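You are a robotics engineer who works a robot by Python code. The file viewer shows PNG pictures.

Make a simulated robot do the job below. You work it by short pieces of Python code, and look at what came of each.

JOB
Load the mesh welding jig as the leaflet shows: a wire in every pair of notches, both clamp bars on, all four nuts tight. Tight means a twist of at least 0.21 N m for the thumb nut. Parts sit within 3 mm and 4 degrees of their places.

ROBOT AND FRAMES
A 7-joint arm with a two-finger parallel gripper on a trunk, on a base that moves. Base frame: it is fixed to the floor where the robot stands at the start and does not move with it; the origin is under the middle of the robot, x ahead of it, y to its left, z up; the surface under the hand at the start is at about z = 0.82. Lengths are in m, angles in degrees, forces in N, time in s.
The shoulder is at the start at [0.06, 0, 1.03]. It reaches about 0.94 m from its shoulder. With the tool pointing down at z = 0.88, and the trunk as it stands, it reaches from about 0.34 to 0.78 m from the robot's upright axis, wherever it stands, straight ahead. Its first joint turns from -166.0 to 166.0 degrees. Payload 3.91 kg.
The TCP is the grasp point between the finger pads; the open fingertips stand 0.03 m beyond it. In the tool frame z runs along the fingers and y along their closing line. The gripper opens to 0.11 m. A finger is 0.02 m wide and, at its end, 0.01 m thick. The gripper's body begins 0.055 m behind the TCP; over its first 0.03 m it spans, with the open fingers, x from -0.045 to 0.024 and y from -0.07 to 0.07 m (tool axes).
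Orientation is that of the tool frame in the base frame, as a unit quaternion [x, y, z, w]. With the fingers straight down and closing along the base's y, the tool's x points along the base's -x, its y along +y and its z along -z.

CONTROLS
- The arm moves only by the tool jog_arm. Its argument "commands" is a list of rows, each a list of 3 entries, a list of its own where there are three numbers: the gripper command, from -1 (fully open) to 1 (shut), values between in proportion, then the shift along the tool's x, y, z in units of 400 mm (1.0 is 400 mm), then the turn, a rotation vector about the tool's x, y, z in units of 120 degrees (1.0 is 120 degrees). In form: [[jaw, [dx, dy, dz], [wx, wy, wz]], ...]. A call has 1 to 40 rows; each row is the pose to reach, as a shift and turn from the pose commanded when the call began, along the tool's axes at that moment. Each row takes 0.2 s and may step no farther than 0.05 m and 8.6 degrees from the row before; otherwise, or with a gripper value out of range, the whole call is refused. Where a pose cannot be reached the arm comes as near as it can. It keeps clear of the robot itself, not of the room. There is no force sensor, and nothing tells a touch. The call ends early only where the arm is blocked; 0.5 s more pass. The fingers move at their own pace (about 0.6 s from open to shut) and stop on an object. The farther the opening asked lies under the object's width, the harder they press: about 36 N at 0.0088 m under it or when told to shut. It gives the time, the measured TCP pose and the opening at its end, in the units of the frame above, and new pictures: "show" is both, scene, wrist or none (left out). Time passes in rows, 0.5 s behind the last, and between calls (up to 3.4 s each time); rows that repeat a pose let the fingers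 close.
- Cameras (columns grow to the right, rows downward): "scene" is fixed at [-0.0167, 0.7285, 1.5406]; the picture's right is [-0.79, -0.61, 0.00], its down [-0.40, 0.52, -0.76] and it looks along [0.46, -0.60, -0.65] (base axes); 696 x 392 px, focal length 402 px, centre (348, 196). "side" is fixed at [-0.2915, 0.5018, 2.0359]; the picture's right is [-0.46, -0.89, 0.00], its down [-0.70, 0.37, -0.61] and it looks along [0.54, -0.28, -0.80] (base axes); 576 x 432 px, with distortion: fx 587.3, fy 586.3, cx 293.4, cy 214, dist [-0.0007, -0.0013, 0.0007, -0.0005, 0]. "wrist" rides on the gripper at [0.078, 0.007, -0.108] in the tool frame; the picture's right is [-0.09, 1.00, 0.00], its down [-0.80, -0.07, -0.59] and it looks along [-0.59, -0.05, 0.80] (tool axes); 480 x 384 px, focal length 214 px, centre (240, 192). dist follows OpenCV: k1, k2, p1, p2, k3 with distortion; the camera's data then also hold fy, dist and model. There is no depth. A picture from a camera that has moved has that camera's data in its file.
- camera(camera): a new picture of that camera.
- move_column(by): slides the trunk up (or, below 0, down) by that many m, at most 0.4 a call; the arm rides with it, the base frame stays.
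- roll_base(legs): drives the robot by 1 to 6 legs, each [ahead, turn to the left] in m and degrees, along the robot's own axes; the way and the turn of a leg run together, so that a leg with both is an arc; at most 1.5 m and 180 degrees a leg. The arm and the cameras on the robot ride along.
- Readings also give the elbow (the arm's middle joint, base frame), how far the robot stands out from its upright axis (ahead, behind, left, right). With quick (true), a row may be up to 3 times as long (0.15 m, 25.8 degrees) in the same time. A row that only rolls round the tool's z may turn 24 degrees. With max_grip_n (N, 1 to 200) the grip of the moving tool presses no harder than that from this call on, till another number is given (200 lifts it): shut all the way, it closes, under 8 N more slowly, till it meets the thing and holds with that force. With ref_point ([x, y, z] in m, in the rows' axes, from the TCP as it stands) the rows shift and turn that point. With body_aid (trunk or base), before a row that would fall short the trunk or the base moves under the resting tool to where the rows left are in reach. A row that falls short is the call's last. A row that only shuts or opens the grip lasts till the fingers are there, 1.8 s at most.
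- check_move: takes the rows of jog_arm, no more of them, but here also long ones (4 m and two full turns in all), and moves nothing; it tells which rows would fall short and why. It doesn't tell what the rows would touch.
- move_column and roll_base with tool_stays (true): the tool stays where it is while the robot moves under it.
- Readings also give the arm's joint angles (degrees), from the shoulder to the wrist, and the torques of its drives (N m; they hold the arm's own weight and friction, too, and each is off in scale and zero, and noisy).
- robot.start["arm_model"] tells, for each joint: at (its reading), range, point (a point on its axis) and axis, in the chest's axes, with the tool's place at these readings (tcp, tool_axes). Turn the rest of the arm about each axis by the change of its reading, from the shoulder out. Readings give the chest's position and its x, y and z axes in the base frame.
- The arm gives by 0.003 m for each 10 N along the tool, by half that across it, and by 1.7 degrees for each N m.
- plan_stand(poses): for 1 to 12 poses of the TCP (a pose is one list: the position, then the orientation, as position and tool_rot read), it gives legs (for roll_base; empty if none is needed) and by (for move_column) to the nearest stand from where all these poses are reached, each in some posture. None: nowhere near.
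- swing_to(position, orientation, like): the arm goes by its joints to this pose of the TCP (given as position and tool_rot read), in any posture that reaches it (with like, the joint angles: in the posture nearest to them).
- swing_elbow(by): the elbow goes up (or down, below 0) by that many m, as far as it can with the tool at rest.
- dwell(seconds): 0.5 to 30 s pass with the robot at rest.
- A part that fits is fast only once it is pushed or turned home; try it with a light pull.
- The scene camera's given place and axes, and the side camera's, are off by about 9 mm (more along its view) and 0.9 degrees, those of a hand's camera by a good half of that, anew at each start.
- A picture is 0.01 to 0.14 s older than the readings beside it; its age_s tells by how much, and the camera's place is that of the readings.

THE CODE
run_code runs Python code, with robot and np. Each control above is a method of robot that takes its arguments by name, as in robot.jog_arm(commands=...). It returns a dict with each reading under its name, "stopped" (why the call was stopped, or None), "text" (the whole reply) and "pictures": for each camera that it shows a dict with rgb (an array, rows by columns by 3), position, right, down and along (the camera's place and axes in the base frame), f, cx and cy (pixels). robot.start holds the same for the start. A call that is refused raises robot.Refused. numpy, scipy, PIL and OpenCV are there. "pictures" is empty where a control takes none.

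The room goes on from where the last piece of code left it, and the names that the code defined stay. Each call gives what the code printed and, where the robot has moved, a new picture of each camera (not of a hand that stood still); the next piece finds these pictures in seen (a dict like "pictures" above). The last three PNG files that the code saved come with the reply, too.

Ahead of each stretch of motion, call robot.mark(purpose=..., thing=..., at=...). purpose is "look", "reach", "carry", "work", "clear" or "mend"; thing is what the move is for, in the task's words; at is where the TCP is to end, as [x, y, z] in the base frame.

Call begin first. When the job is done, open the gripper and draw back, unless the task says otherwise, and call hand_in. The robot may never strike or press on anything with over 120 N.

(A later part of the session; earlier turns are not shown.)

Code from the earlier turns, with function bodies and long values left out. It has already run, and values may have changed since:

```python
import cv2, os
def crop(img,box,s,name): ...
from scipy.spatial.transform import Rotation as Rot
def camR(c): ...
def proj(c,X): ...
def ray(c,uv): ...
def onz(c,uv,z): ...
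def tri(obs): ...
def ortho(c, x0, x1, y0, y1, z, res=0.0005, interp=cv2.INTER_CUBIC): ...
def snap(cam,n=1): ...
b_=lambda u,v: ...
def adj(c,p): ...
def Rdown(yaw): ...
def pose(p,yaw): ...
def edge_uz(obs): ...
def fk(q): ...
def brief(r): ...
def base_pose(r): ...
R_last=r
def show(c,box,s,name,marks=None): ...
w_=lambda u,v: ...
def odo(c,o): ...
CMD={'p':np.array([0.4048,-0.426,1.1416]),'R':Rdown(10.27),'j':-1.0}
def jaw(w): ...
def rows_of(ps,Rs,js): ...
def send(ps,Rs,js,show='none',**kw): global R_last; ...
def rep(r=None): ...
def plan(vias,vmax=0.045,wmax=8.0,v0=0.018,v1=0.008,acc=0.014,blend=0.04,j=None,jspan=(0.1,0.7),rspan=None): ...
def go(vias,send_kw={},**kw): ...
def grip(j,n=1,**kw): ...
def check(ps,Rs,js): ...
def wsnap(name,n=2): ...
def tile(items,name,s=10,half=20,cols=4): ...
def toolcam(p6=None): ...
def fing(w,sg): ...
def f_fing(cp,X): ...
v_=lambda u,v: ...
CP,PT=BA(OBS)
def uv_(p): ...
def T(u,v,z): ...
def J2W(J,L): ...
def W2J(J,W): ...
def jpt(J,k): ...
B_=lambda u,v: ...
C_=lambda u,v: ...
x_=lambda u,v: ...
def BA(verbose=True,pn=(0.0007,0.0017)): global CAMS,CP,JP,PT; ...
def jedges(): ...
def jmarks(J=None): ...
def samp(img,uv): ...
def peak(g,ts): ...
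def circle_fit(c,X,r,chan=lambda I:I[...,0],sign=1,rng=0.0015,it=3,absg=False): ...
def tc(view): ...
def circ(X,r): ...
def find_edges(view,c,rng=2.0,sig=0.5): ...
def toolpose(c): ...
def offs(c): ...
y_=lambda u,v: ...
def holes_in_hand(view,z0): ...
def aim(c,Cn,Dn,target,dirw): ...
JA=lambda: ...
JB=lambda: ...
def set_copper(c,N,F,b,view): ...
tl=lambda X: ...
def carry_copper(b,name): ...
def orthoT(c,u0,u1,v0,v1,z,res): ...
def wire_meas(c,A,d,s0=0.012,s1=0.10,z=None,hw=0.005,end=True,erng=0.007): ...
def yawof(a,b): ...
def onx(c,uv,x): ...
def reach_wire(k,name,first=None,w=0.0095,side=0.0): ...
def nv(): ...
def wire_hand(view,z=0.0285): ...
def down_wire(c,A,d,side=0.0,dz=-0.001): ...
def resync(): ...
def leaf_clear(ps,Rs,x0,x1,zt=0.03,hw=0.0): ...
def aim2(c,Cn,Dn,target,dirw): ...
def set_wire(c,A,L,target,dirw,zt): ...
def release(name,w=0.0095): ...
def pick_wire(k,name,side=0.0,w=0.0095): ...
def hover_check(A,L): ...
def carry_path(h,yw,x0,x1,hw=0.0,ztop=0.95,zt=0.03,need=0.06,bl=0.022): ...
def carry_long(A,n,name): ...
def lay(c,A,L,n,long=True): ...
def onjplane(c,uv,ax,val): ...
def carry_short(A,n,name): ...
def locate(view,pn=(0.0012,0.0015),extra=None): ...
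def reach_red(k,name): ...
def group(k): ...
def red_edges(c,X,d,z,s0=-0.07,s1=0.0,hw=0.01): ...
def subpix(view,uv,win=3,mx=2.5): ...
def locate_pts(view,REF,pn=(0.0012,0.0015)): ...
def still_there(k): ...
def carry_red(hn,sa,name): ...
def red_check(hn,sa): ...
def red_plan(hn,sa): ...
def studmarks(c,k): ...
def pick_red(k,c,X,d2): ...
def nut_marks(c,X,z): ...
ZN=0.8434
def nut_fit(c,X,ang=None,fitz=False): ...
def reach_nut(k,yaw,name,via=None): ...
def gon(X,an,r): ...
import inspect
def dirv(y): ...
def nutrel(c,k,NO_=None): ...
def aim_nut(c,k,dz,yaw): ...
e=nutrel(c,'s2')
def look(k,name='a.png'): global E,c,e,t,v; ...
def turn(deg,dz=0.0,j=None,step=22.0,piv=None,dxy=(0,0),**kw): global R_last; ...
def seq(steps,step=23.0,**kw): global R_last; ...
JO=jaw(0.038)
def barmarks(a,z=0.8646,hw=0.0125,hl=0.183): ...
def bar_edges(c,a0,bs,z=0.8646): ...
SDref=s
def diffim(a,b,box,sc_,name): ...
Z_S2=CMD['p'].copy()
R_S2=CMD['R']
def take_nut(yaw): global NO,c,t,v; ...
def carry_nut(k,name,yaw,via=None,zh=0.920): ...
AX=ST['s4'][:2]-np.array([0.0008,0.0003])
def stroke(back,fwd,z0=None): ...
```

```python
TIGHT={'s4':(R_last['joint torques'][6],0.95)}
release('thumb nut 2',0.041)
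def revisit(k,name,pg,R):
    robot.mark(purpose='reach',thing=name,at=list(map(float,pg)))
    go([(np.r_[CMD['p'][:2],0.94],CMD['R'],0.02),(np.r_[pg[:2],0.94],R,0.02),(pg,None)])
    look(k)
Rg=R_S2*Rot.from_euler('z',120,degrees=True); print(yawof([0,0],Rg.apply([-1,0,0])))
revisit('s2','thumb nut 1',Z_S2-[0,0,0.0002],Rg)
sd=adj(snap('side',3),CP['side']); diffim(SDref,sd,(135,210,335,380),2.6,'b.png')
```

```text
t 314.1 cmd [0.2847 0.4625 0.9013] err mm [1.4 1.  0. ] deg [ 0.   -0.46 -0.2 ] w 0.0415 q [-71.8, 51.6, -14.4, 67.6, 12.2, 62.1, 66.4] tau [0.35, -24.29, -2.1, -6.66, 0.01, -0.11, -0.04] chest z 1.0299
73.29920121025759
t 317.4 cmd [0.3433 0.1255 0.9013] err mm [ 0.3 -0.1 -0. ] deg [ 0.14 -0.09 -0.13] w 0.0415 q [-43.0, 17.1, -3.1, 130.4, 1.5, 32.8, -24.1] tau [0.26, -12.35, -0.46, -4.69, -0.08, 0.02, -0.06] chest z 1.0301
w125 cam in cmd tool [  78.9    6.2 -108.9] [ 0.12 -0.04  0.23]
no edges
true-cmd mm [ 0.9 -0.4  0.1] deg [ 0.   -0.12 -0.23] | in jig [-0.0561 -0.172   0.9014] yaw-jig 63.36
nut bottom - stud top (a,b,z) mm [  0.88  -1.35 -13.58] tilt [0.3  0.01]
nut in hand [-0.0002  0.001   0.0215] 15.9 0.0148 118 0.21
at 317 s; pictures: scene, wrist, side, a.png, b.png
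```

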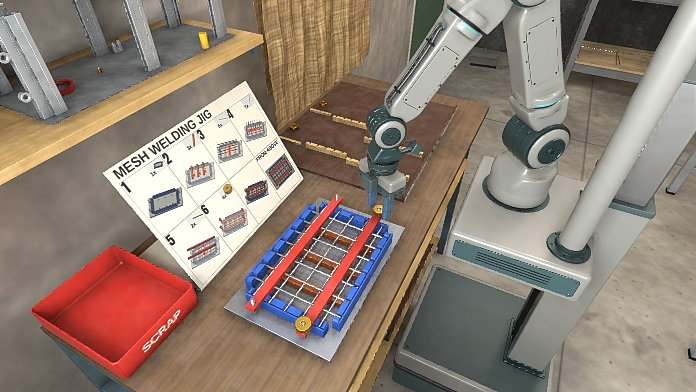

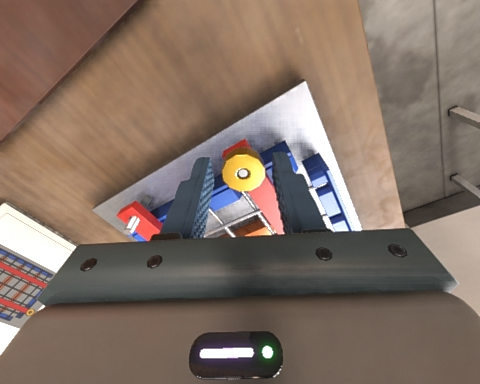

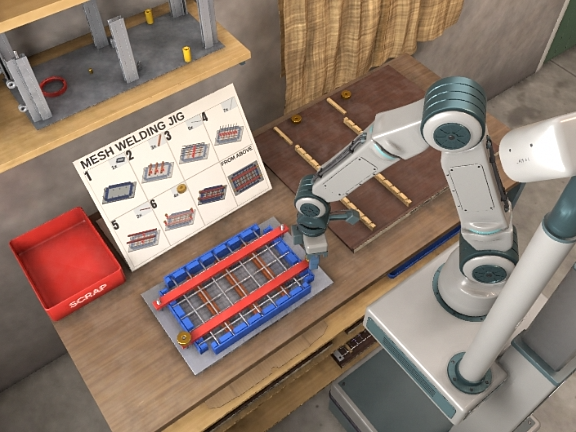

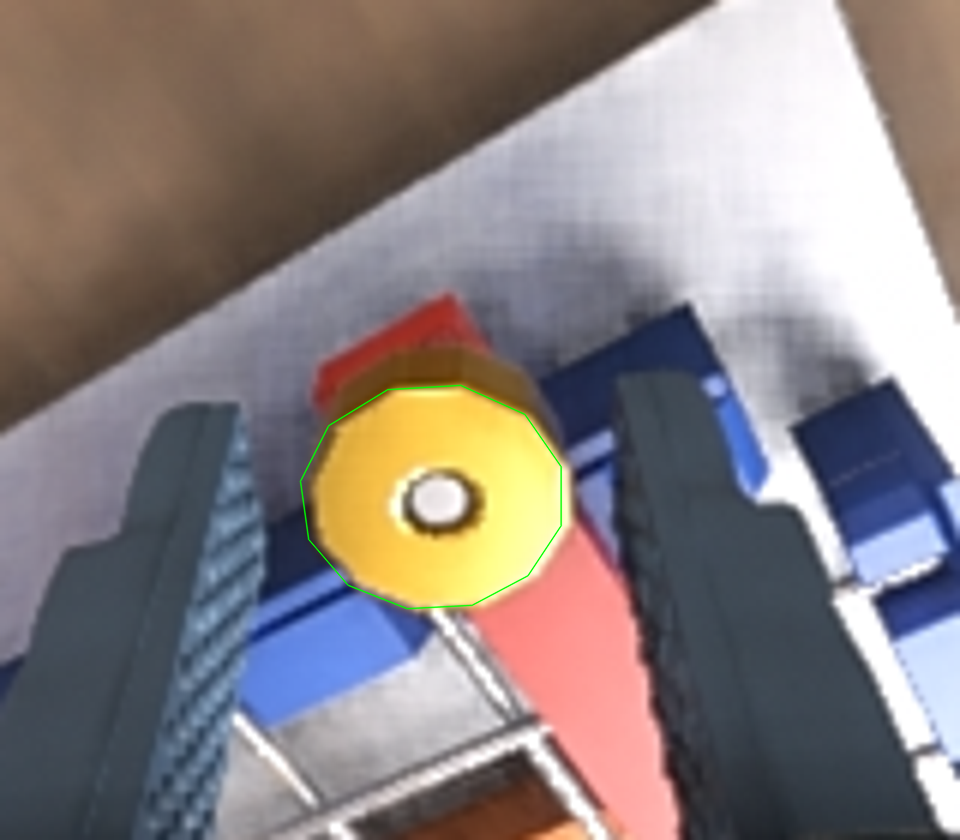

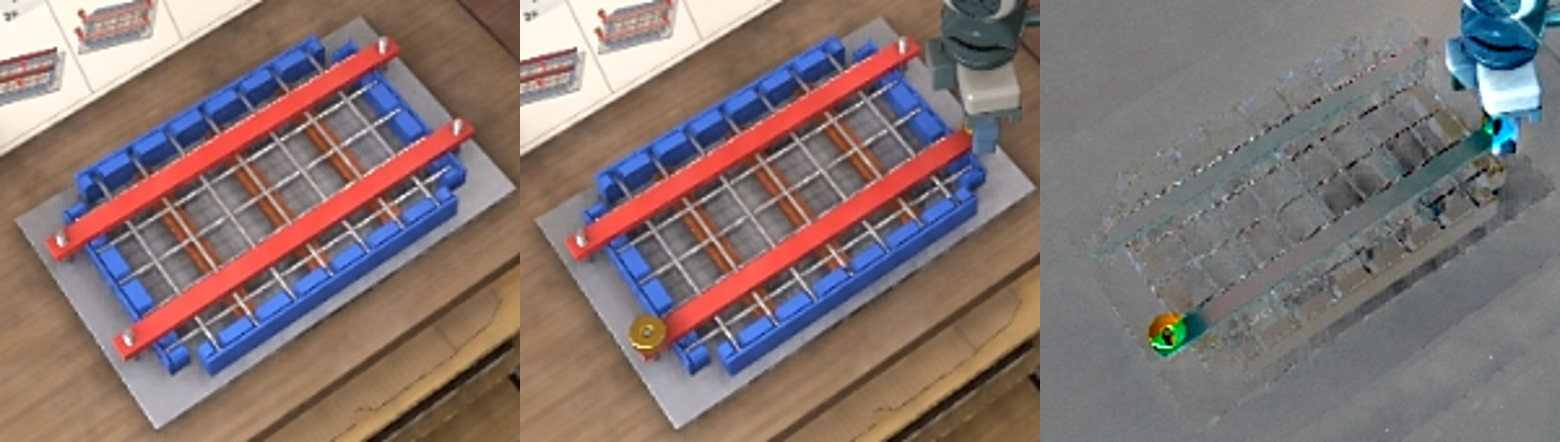

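```python
robot.mark(purpose='work',thing='thumb nut 1',at=CMD['p'].tolist())
pg=CMD['p']+CMD['R'].apply([0,0.0007,0])
seq([('j',1.0),('t',32,pg,11)],max_grip_n=200); look('s2')
```

```text
t 318.9 cmd [0.3426 0.1257 0.9013] err mm [0.5 0.  0.3] deg [0.   0.03 0.64] w 0.0282 q [-51.1, 17.4, -12.1, 130.4, 6.5, 32.9, 2.6] tau [1.15, -12.34, -0.31, -3.52, 0.46, 0.34, 0.06] chest z 1.0286
w126 cam in cmd tool [  77.1    5.8 -108.5] [ 0.02  0.08 -0.33]
w126 edges 8 inliers 25 med px 0.11 corr [ 0.1 -0.1 -1.2 -0.4  0.2 -1.7]
true-cmd mm [0.7 0.3 0.6] deg [-0.09 -0.    0.42] | in jig [-0.0568 -0.1709  0.9019] yaw-jig 32.01
nut bottom - stud top (a,b,z) mm [  0.15  -0.35 -13.12] tilt [ 0.39 -0.11]
nut in hand [0.0004 0.0002 0.0215] 12.7 0.01493 109 0.13
at 319 s; pictures: scene, wrist, side, a.png
```

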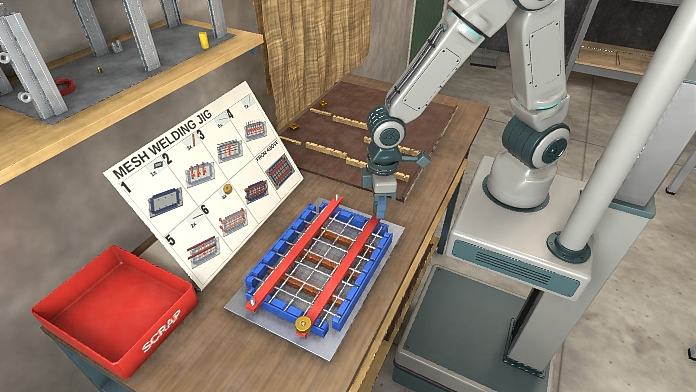

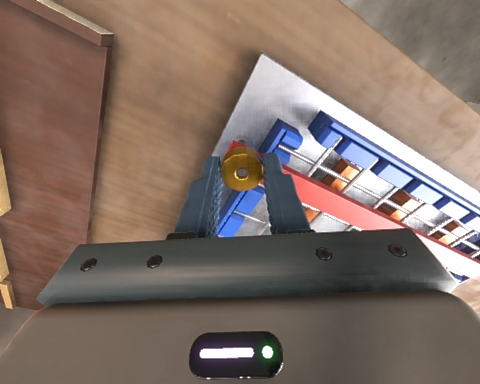

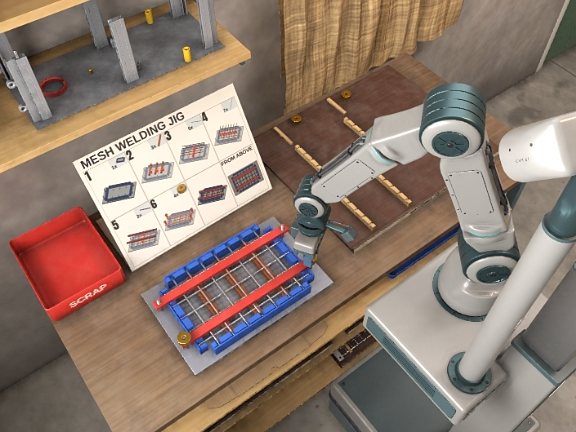

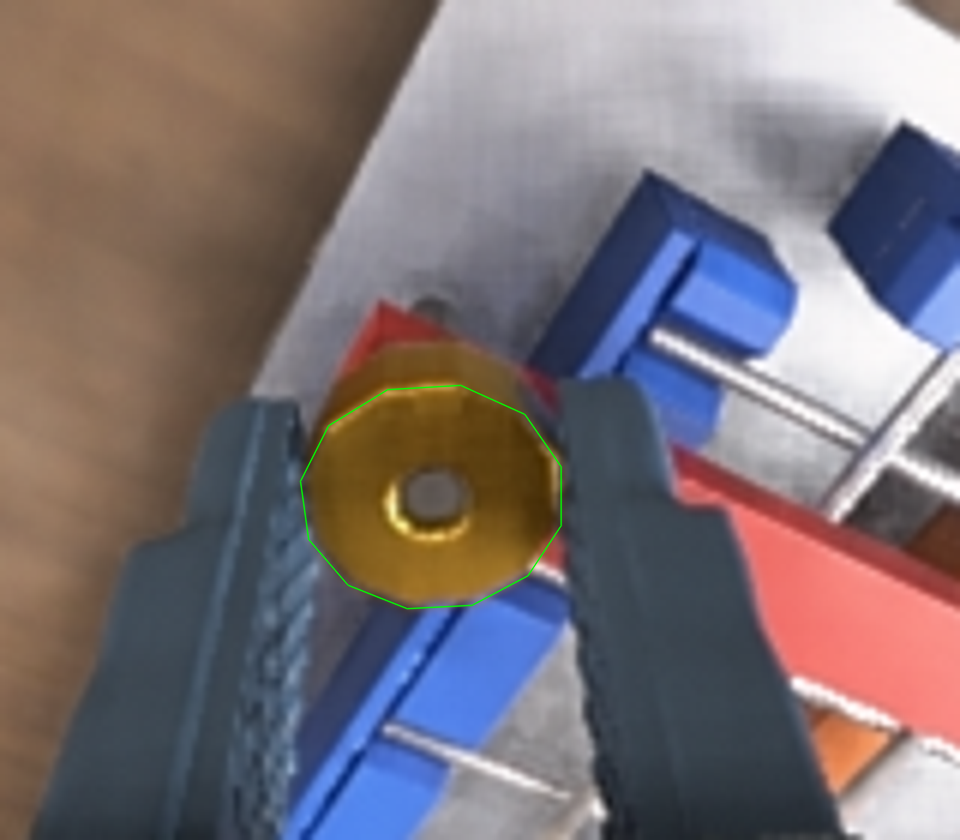

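```python
seq([('t',20,None,7)]); look('s2')
```

```text
t 320.0 cmd [0.3426 0.1257 0.9013] err mm [0.5 0.  0.2] deg [ 0.05 -0.04  0.15] w 0.0287 q [-54.7, 17.8, -16.2, 130.3, 8.9, 33.2, 20.6] tau [0.23, -11.75, -1.01, -4.91, 0.26, 0.0, 0.07] chest z 1.0286
w127 cam in cmd tool [  77.4    6.4 -109.1] [ 0.08  0.14 -0.07]
w127 edges 10 inliers 32 med px 0.1 corr [ 0.4 -0.2 -0.4 -0.2  0.4 -1.6]
true-cmd mm [0.6 0.4 0.3] deg [-0.15  0.07  0.16] | in jig [-0.0569 -0.1708  0.9016] yaw-jig 11.75
nut bottom - stud top (a,b,z) mm [ -0.02  -0.27 -13.39] tilt [ 0.45 -0.18]
nut in hand [0.0007 0.0003 0.0215] 22.9 0.01469 118 0.12
at 320 s; pictures: scene, wrist, side, a.png
```

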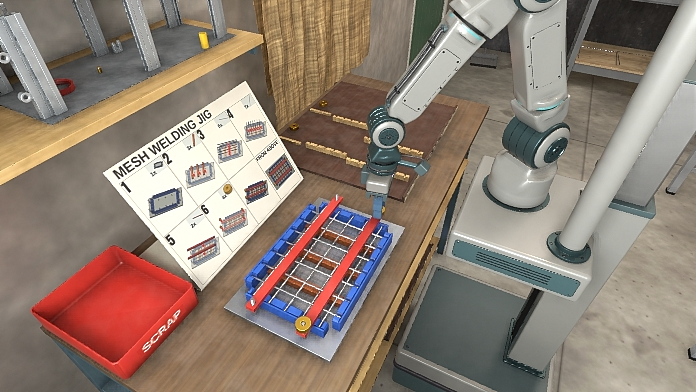

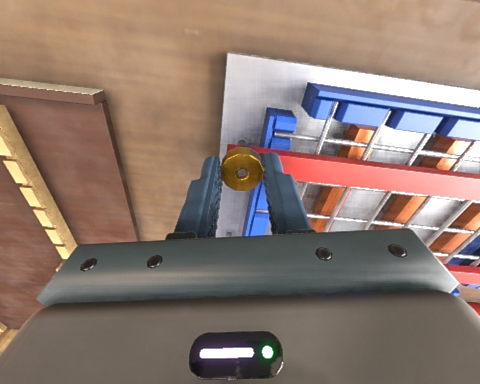

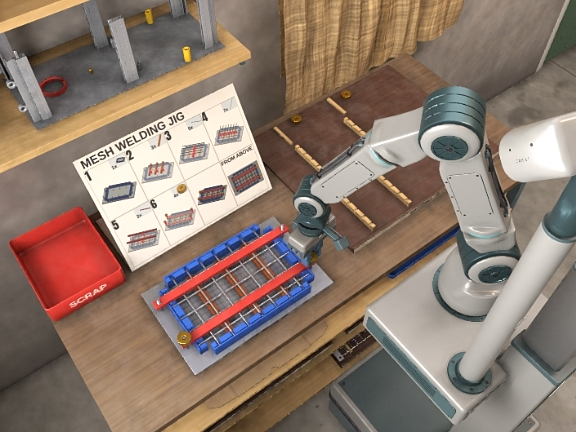

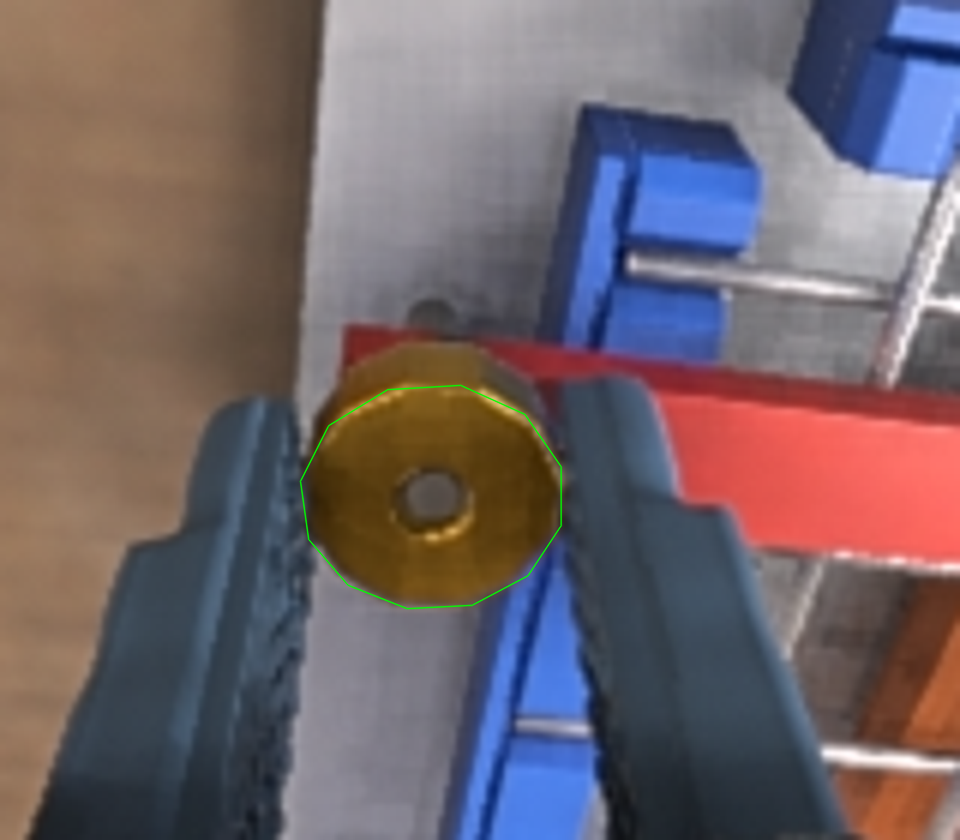

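```python
seq([('t',11,None,6)]); look('s2')
```

```text
t 320.7 cmd [0.3426 0.1257 0.9013] err mm [0.5 0.  0.2] deg [0.16 0.11 0.72] w 0.0286 q [-56.7, 18.0, -18.3, 130.3, 10.1, 33.4, 29.9] tau [0.55, -11.9, -1.37, -5.0, 0.55, -0.07, 0.35] chest z 1.0286
w128 cam in cmd tool [  77.7    4.9 -108.4] [ 0.02  0.27 -0.73]
w128 edges 12 inliers 38 med px 0.17 corr [ 0.9  0.1 -0.4 -2.   0.6 -0.6]
true-cmd mm [ 0.6  0.3 -0.2] deg [-0.05  0.15  0.78] | in jig [-0.0569 -0.1709  0.9011] yaw-jig 1.37
nut bottom - stud top (a,b,z) mm [ -0.04  -0.29 -13.89] tilt [ 0.35 -0.26]
nut in hand [0.0008 0.0003 0.0215] 13.9 0.01463 118 0.12
at 321 s; pictures: scene, wrist, side, a.png
```

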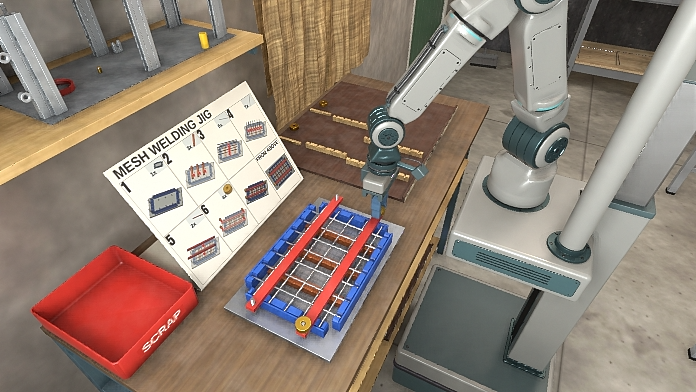

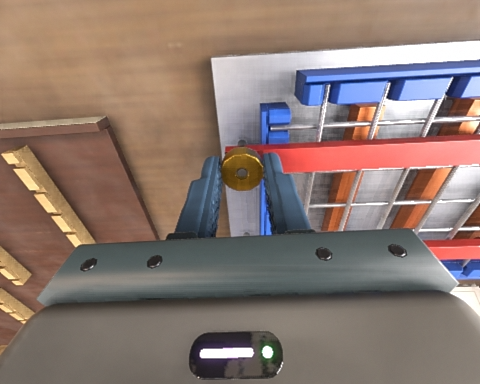

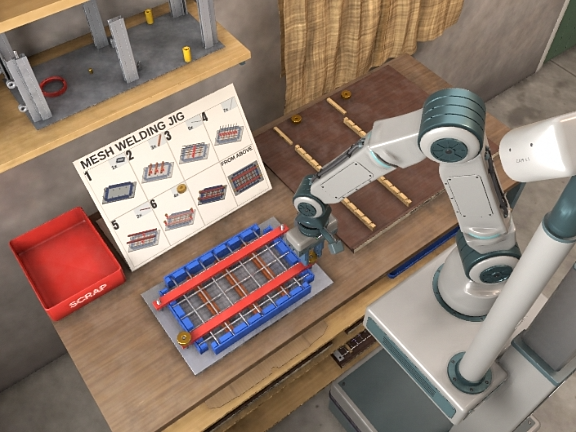

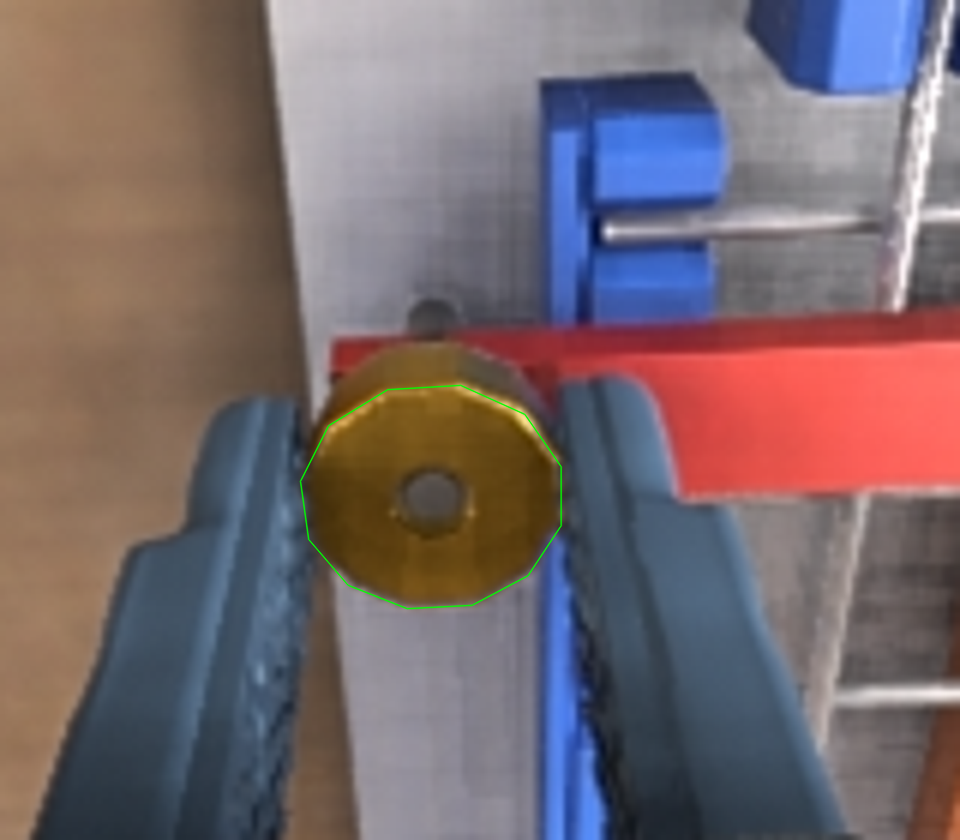

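```python
TIGHT['s2']=(0.35,0.72)
for k in ['Tfr','Tnr','Bfr','Bnl','N3','N4','R1f','R1n','R2f','R2n','lf_br','lf_tr','shelf']: print(k,uv_(PT[k]))
sc=adj(snap('scene',3),CP['scene']); sd=adj(snap('side',3),CP['side'])
m={}
for u in (0.83,0.87):
    m[f'_a{u}']=np.array([T(u,-0.7,0.82),T(u,0.0,0.82)])
for z in (1.0,1.2): m[f'_z{z}']=np.array([T(0.85,-0.7,z),T(0.85,-0.1,z)])
m['_v']=np.array([T(0.85,-0.2,0.82),T(0.85,-0.2,1.3)])
show(sc,(230,0,430,160),5.5,'a.png',m); show(sd,(240,0,480,170),4.6,'b.png',m)
```

```text
Tfr [ 0.8216 -0.6995  0.8173]
Tnr [ 0.2444 -0.6951  0.8173]
Bfr [ 0.8017 -0.5945  0.832 ]
Bnl [ 0.3349 -0.0498  0.832 ]
N3 [ 0.7758 -0.2087  0.8434]
N4 [ 0.7693 -0.3914  0.8434]
R1f [ 0.7165 -0.0883  0.8368]
R1n [ 0.3737 -0.0931  0.8368]
R2f [ 0.7054 -0.2186  0.8368]
R2n [ 0.3633 -0.2234  0.8368]
lf_br [ 0.6186 -0.0093  0.8231]
lf_tr [ 0.7701 -0.0076  1.0827]
shelf [ 0.7165 -0.0332  1.1965]
at 321 s; pictures: a.png, b.png
```

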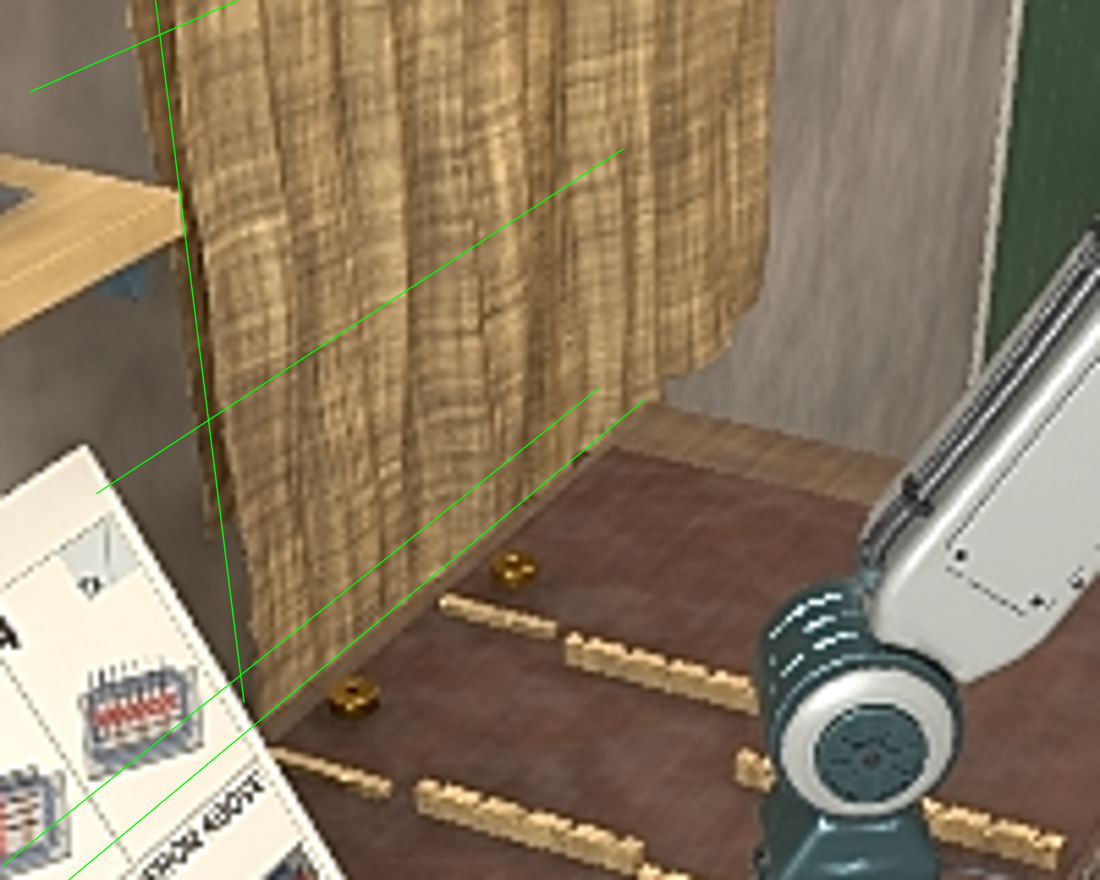

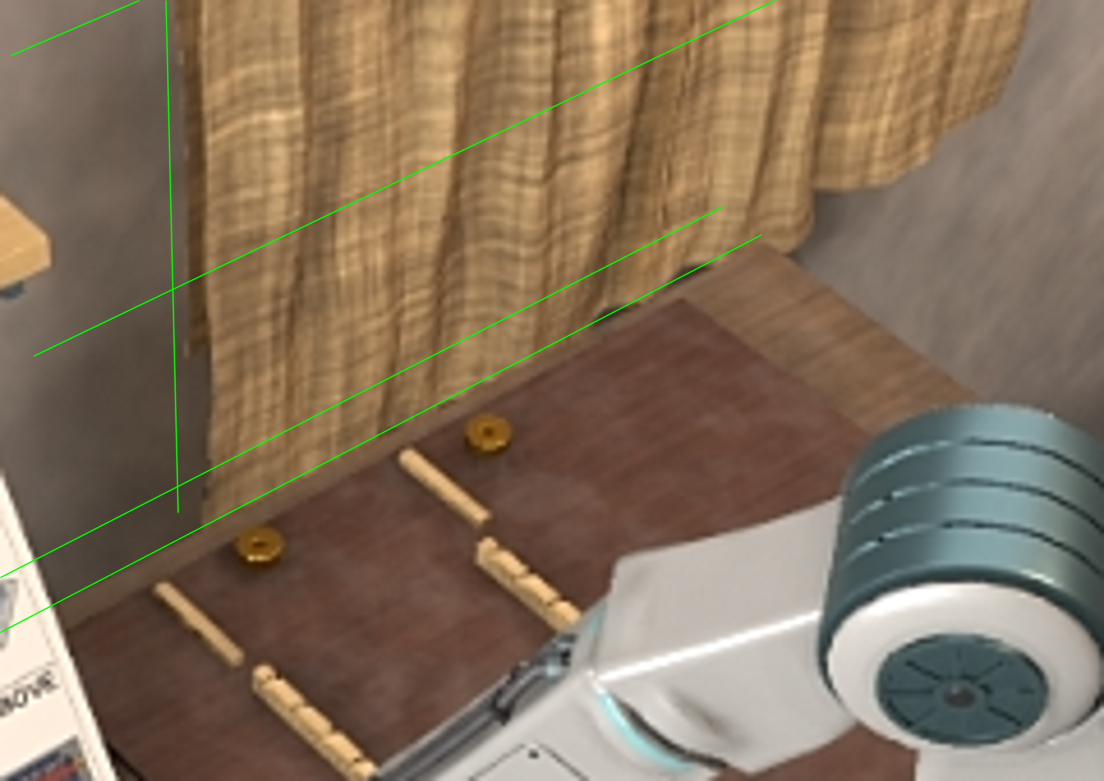

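```python
def rect(c,u,vs,zs):
    V_,Z_=np.meshgrid(vs,zs); P=np.array([T(u,a,b) for a,b in zip(V_.ravel(),Z_.ravel())]); uv=proj(c,P)
    g=c['rgb'].astype(float).mean(2); ok=(uv[:,0]>1)&(uv[:,1]>1)
    im=samp(g,np.clip(uv,1,None)).reshape(V_.shape); im=cv2.GaussianBlur(im,(0,0),1)-cv2.GaussianBlur(im,(0,0),6)
    return im,ok.mean()
for v0 in (-0.29,-0.36,-0.43,-0.5):
  for z0 in (0.9,1.0,1.1):
    vs=np.arange(v0-0.05,v0+0.05,0.004); zs=np.arange(z0-0.05,z0+0.05,0.004); best=[]
    for u in np.arange(0.78,0.96,0.005):
        a,oa=rect(sc,u,vs,zs); b,ob=rect(sd,u,vs,zs)
        if min(oa,ob)>0.8: best.append((np.corrcoef(a.ravel(),b.ravel())[0,1],u))
    if best: print(v0,z0,np.round(max(best),3))
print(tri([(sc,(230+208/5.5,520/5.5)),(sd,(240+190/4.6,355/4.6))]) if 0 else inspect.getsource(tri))
```

```text
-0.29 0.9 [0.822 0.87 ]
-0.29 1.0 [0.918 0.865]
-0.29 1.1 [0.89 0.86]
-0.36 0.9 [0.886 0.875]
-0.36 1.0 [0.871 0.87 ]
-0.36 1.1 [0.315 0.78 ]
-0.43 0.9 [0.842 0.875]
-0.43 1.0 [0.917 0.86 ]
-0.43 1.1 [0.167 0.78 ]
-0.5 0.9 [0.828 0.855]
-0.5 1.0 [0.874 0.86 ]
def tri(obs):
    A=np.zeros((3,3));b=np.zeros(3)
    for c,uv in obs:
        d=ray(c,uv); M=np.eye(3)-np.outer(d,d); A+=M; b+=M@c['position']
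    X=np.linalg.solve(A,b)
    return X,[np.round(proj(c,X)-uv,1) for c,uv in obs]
at 321 s; pictures: none, as the robot has not moved
```

```python
g=PT['N3']; h=np.array([g[0],g[1],0.895]); via=[(T(0.60,-0.17,0.955),None,0.06)]
print(check(*plan([(np.r_[CMD['p'][:2],0.955],CMD['R'],0.035)]+via+[(h+[0,0,0.05],Rdown(10),0.04),(h,None),(h-[0,0,0.03],None)])))
release('thumb nut 1',0.041)
reach_nut('N3',10,'thumb nut 3',via)
v=nv(); c=wsnap(v)
X,an,r_,n_,q_=nut_fit(c,np.r_[PT['N3'][:2],ZN]); print(X,an,r_,n_,q_,toolpose(c)[0])
show(c,(120,20,400,240),3.5,'a.png',{'g':gon(X,an,0.015)})
```

```text
every row is in reach
t 321.2 cmd [0.3426 0.1257 0.9013] err mm [ 0.2  0.7 -1.1] deg [ 0.07 -0.13  0.03] w 0.0415 q [-56.9, 17.9, -18.5, 130.4, 10.1, 33.1, 30.6] tau [1.18, -12.03, -1.03, -4.85, 0.05, 0.04, -0.11] chest z 1.0286
t 324.7 cmd [ 0.8003 -0.0708  0.895 ] err mm [-0.4 -0.9  1.6] deg [ 0.11  0.01 -0.02] w 0.0415 q [-4.8, 62.7, -20.9, 47.6, 19.6, 72.4, -10.8] tau [1.23, -25.43, -2.44, -7.21, -0.08, -0.1, -0.14] chest z 1.0307
w129 cam in cmd tool [  78.6    5.2 -110.6] [-0.01  0.07  0.19]
[ 0.8027 -0.0727  0.8434] 3.829903338676304 0.015251706550112565 120 0.08545540778921637 [ 0.8005 -0.0724  0.8967]
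at 325 s; pictures: scene, wrist, side, a.png
```

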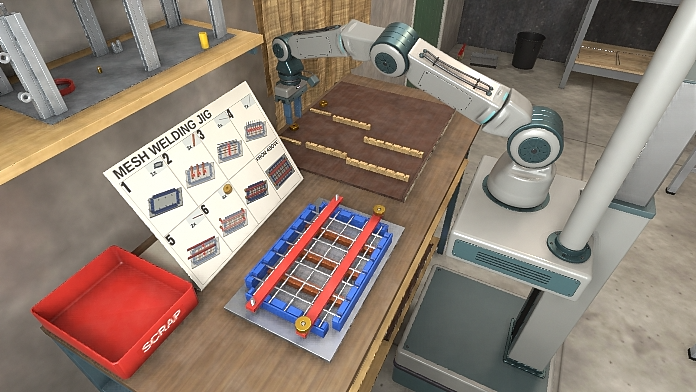

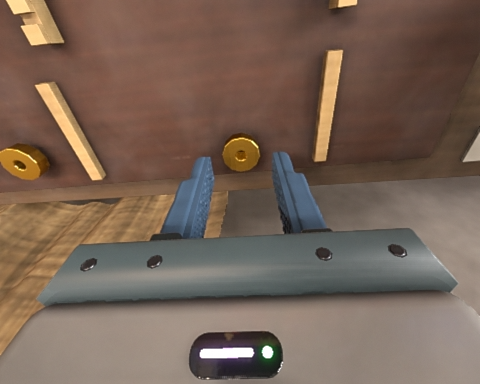

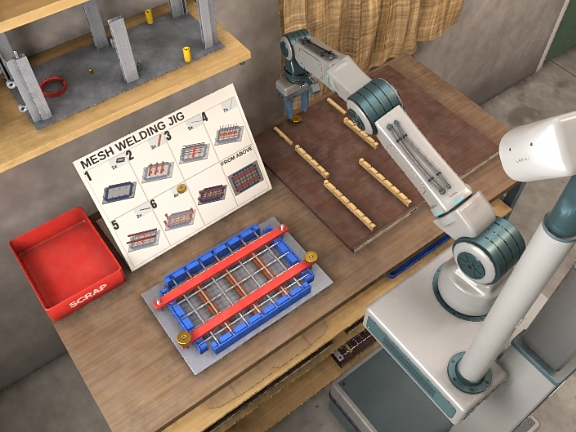

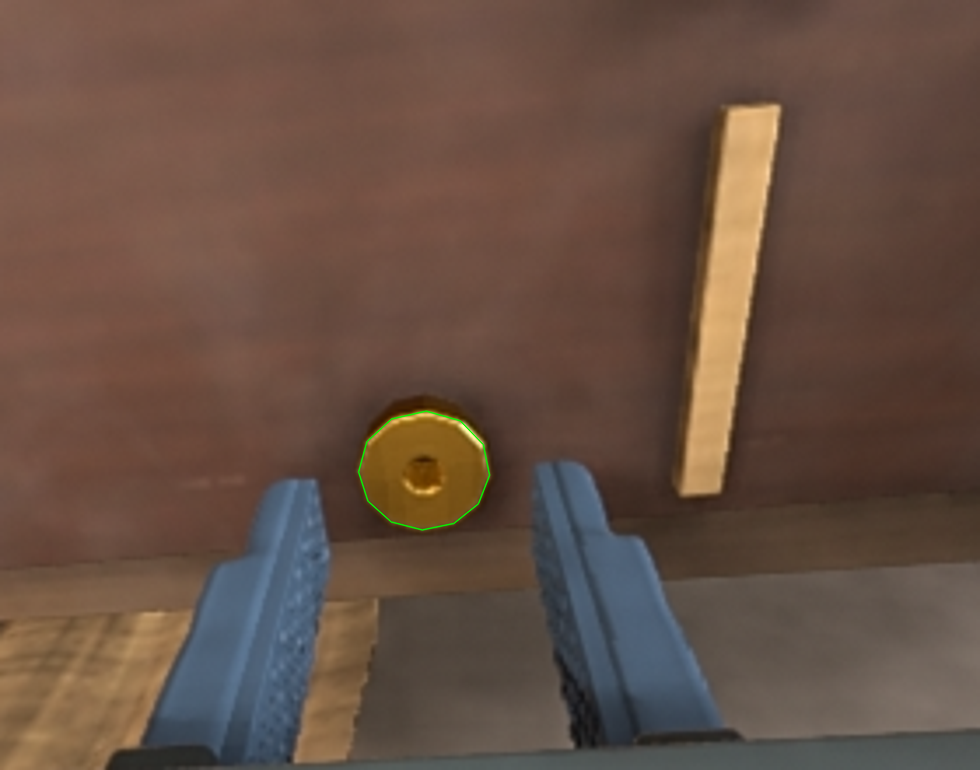

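```python
take_nut(18.8)
```

```text
shift mm [  2.2  -0.3 -31.8] turn [ 0.01 -0.07  8.99]
t 325.8 cmd [ 0.8024 -0.0711  0.8645] err mm [-0.  -0.1  0.7] deg [ 0.1   0.08 -0.35] w 0.0415 q [-4.8, 65.3, -21.1, 47.5, 20.6, 69.9, -20.1] tau [0.86, -26.58, -2.33, -6.96, -0.07, 0.03, -0.04] chest z 1.0308
w130 cam in cmd tool [  78.6    6.1 -109.2] [-0.08  0.11  0.38]
before [0.0014 0.0001 0.0215] 15.73804168674889 0.015110496150642767 120 0.04885813996267919
t 326.8 cmd [ 0.8024 -0.0711  0.8645] err mm [0.2 0.1 1. ] deg [ 0.1   0.08 -0.35] w 0.0289 q [-4.8, 65.4, -21.1, 47.3, 20.5, 70.0, -20.1] tau [0.8, -27.05, -2.59, -7.03, -0.11, 0.03, -0.1] chest z 1.0308
w131 cam in cmd tool [  78.2    6.3 -109.5] [-0.08  0.13  0.4 ]
held [0.0015 0.0001 0.0215] 16.036281862084188 0.015120244641409484 117 0.09157074868455796
at 327 s; pictures: scene, wrist, side, a.png
```

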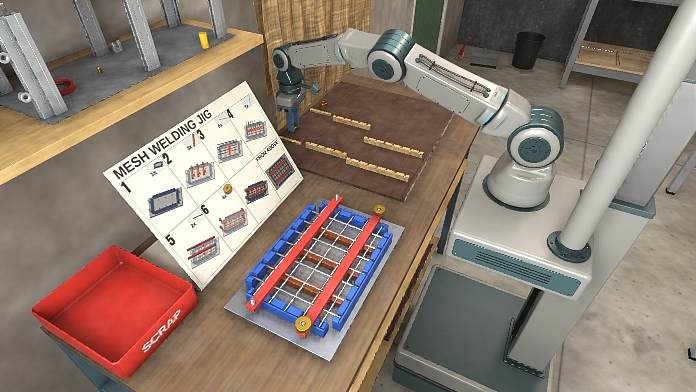

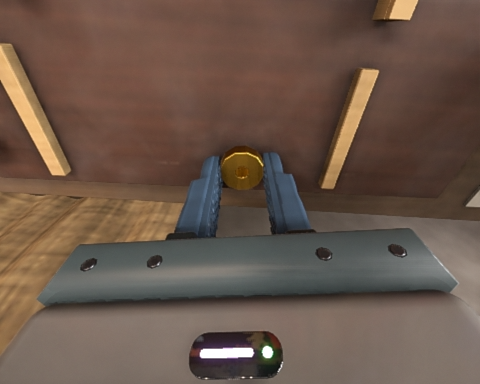

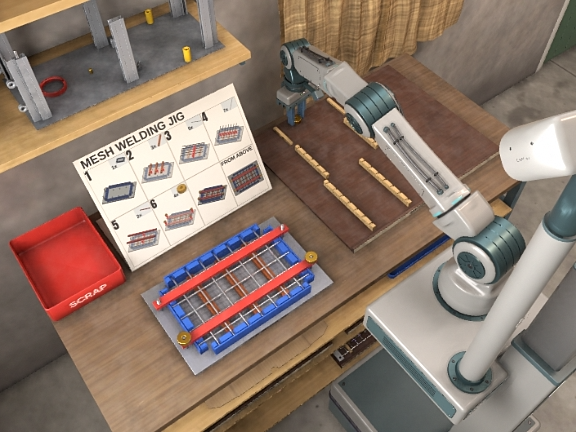

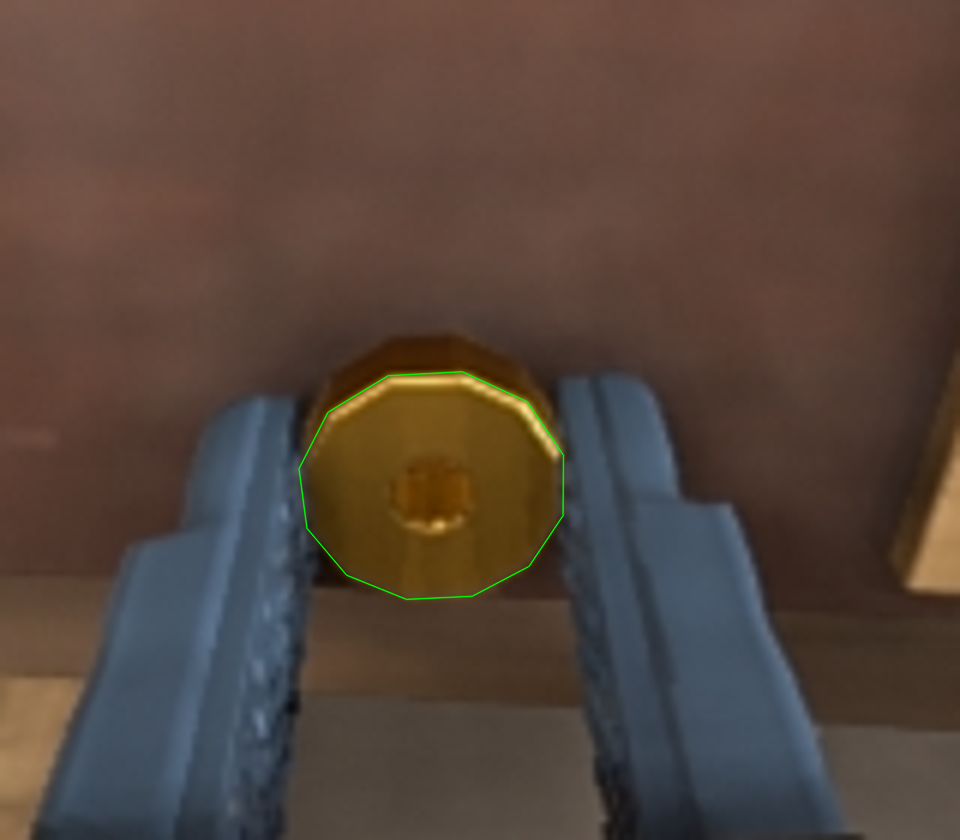

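```python
def rows_of(ps,Rs,js):
    Ri=CMD['R'].inv(); out=[]; prev=np.zeros(3)
    for p,R,j in zip(ps,Rs,js):
        rv=(Ri*R).as_rotvec(); n=np.linalg.norm(rv)
        if n>1e-6:
            alt=rv*(1-2*np.pi/n)
            if np.linalg.norm(alt-prev)<np.linalg.norm(rv-prev): rv=alt
        prev=rv; out.append([float(j),(Ri.apply(p-CMD['p'])/0.4).tolist(),(np.degrees(rv)/120).tolist()])
    return out
NO=np.array([0.0012,0,0.022])
carry_nut('s1','thumb nut 3',216,via=[(T(0.67,-0.19,0.957),Rdown(50),0.05),(T(0.55,-0.08,0.96),Rdown(135),0.05)])
```

```text
29 every row is in reach
t 333.0 cmd [0.4545 0.1439 0.92  ] err mm [ 0.4 -1.5 -0.6] deg [ 0.29 -0.15  0.  ] w 0.0285 q [-11.9, 26.4, 23.2, 113.1, -14.8, 43.0, -161.9] tau [0.95, -16.28, 1.4, -5.5, -0.11, -0.18, -0.06] chest z 1.0298
w132 cam in cmd tool [  76.6    8.7 -109.6] [0.1  0.45 0.11]
w132 edges 23 inliers 71 med px 0.14 corr [-0.9 -0.6 -0.6  0.1 -0.1 -0.2]
true-cmd mm [ 0.3 -1.   0.3] deg [ 0.35 -0.3  -0.1 ] | in jig [ 0.056  -0.173   0.9203] yaw-jig -153.81
nut bottom - stud top (a,b,z) mm [ 0.28 -1.5   4.84] tilt [-0.35  0.3 ]
nut in hand [ 0.0015 -0.0002  0.0215] 15.2 0.01478 120 0.13
["joints allow a turn about the tool's z of: [360.0, -50.0]"]
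at 333 s; pictures: scene, wrist, side, a.png, b.png
```

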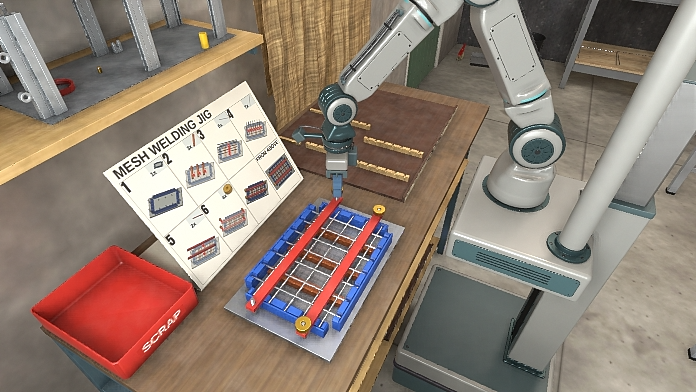

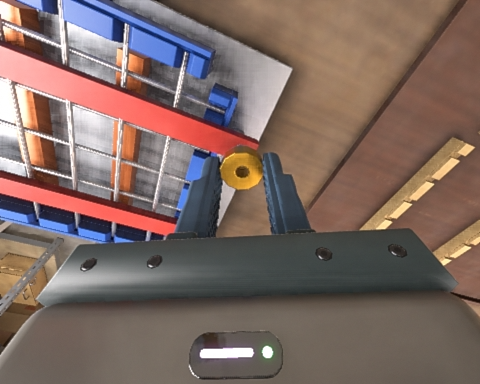

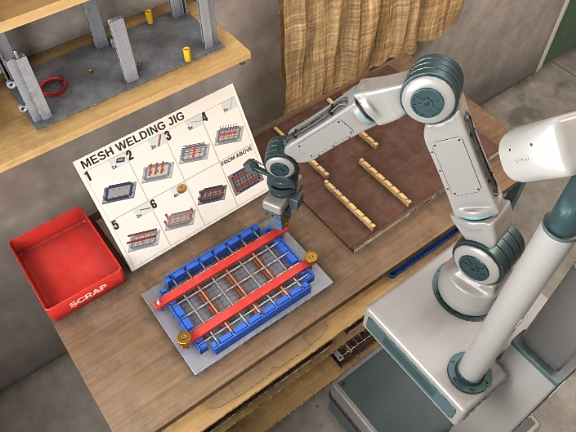

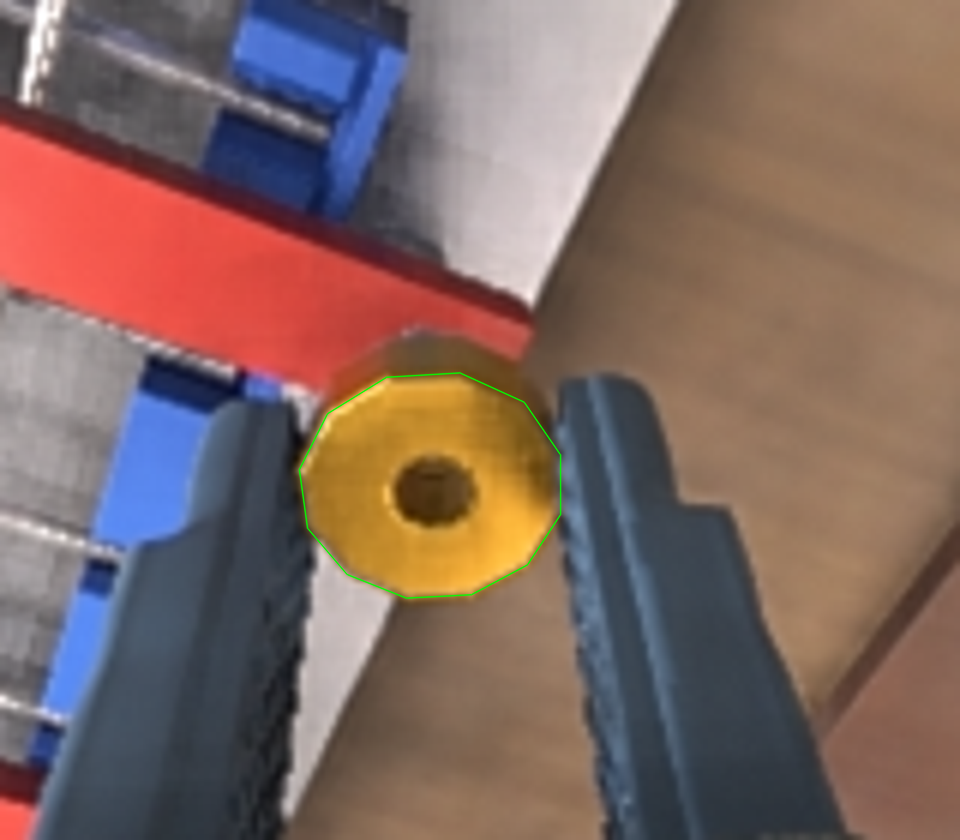

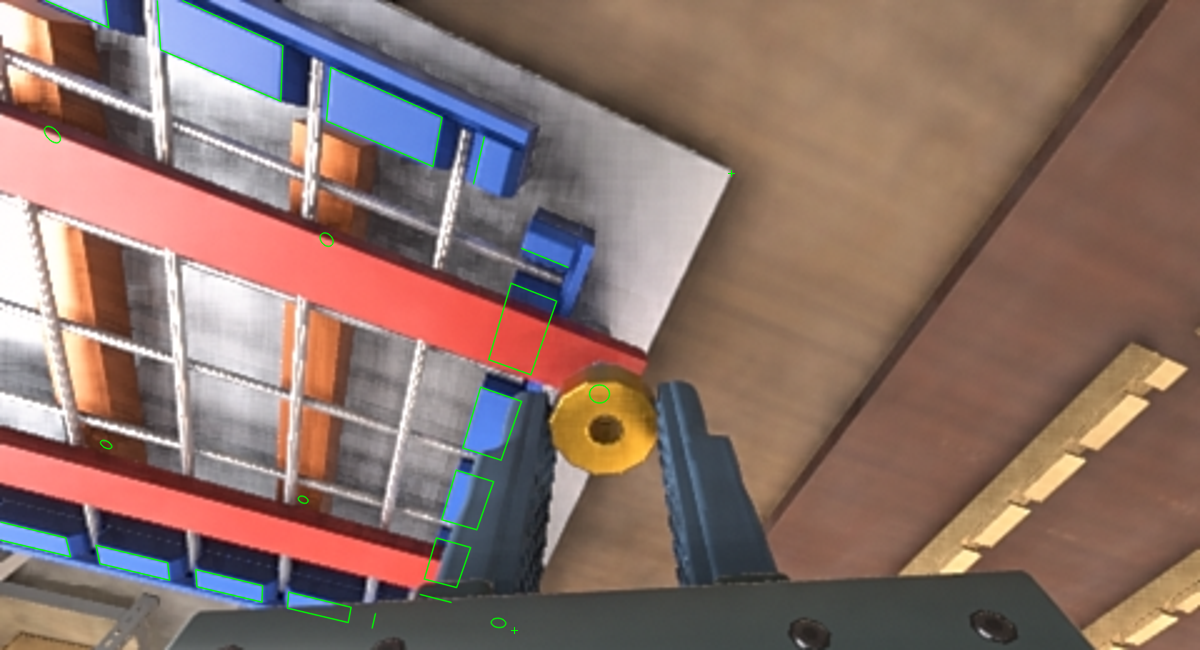

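```python
p1=CMD['p']-np.r_[e[:2]*0.75,0.002]; p2=p1-[0,0,e[2]-0.002+0.002]
r=send([p1,(p1+p2)/2,p2],[CMD['R']]*3,[1.0]*3); rep(r)
look('s1')
```

```text
t 333.9 cmd [0.4541 0.145  0.9132] err mm [-0.1 -1.1  0.5] deg [ 0.29 -0.15 -0.11] w 0.0285 q [-12.3, 27.1, 22.9, 113.3, -15.2, 42.2, -161.3] tau [0.53, -16.13, 1.28, -5.26, -0.17, -0.15, -0.05] chest z 1.0298
w133 cam in cmd tool [  76.     7.6 -109.2] [0.29 0.26 0.18]
w133 edges 18 inliers 58 med px 0.18 corr [ 0.2 -1.6 -0.8  0.5  0.9  0. ]
true-cmd mm [ 0.1 -0.8 -0.2] deg [ 0.37 -0.09 -0.16] | in jig [ 0.0555 -0.1717  0.9129] yaw-jig -153.86
nut bottom - stud top (a,b,z) mm [-0.3  -0.14 -2.59] tilt [-0.37  0.09]
nut in hand [ 0.0015 -0.0002  0.0215] 15.7 0.0148 120 0.13
at 334 s; pictures: scene, wrist, side, a.png
```

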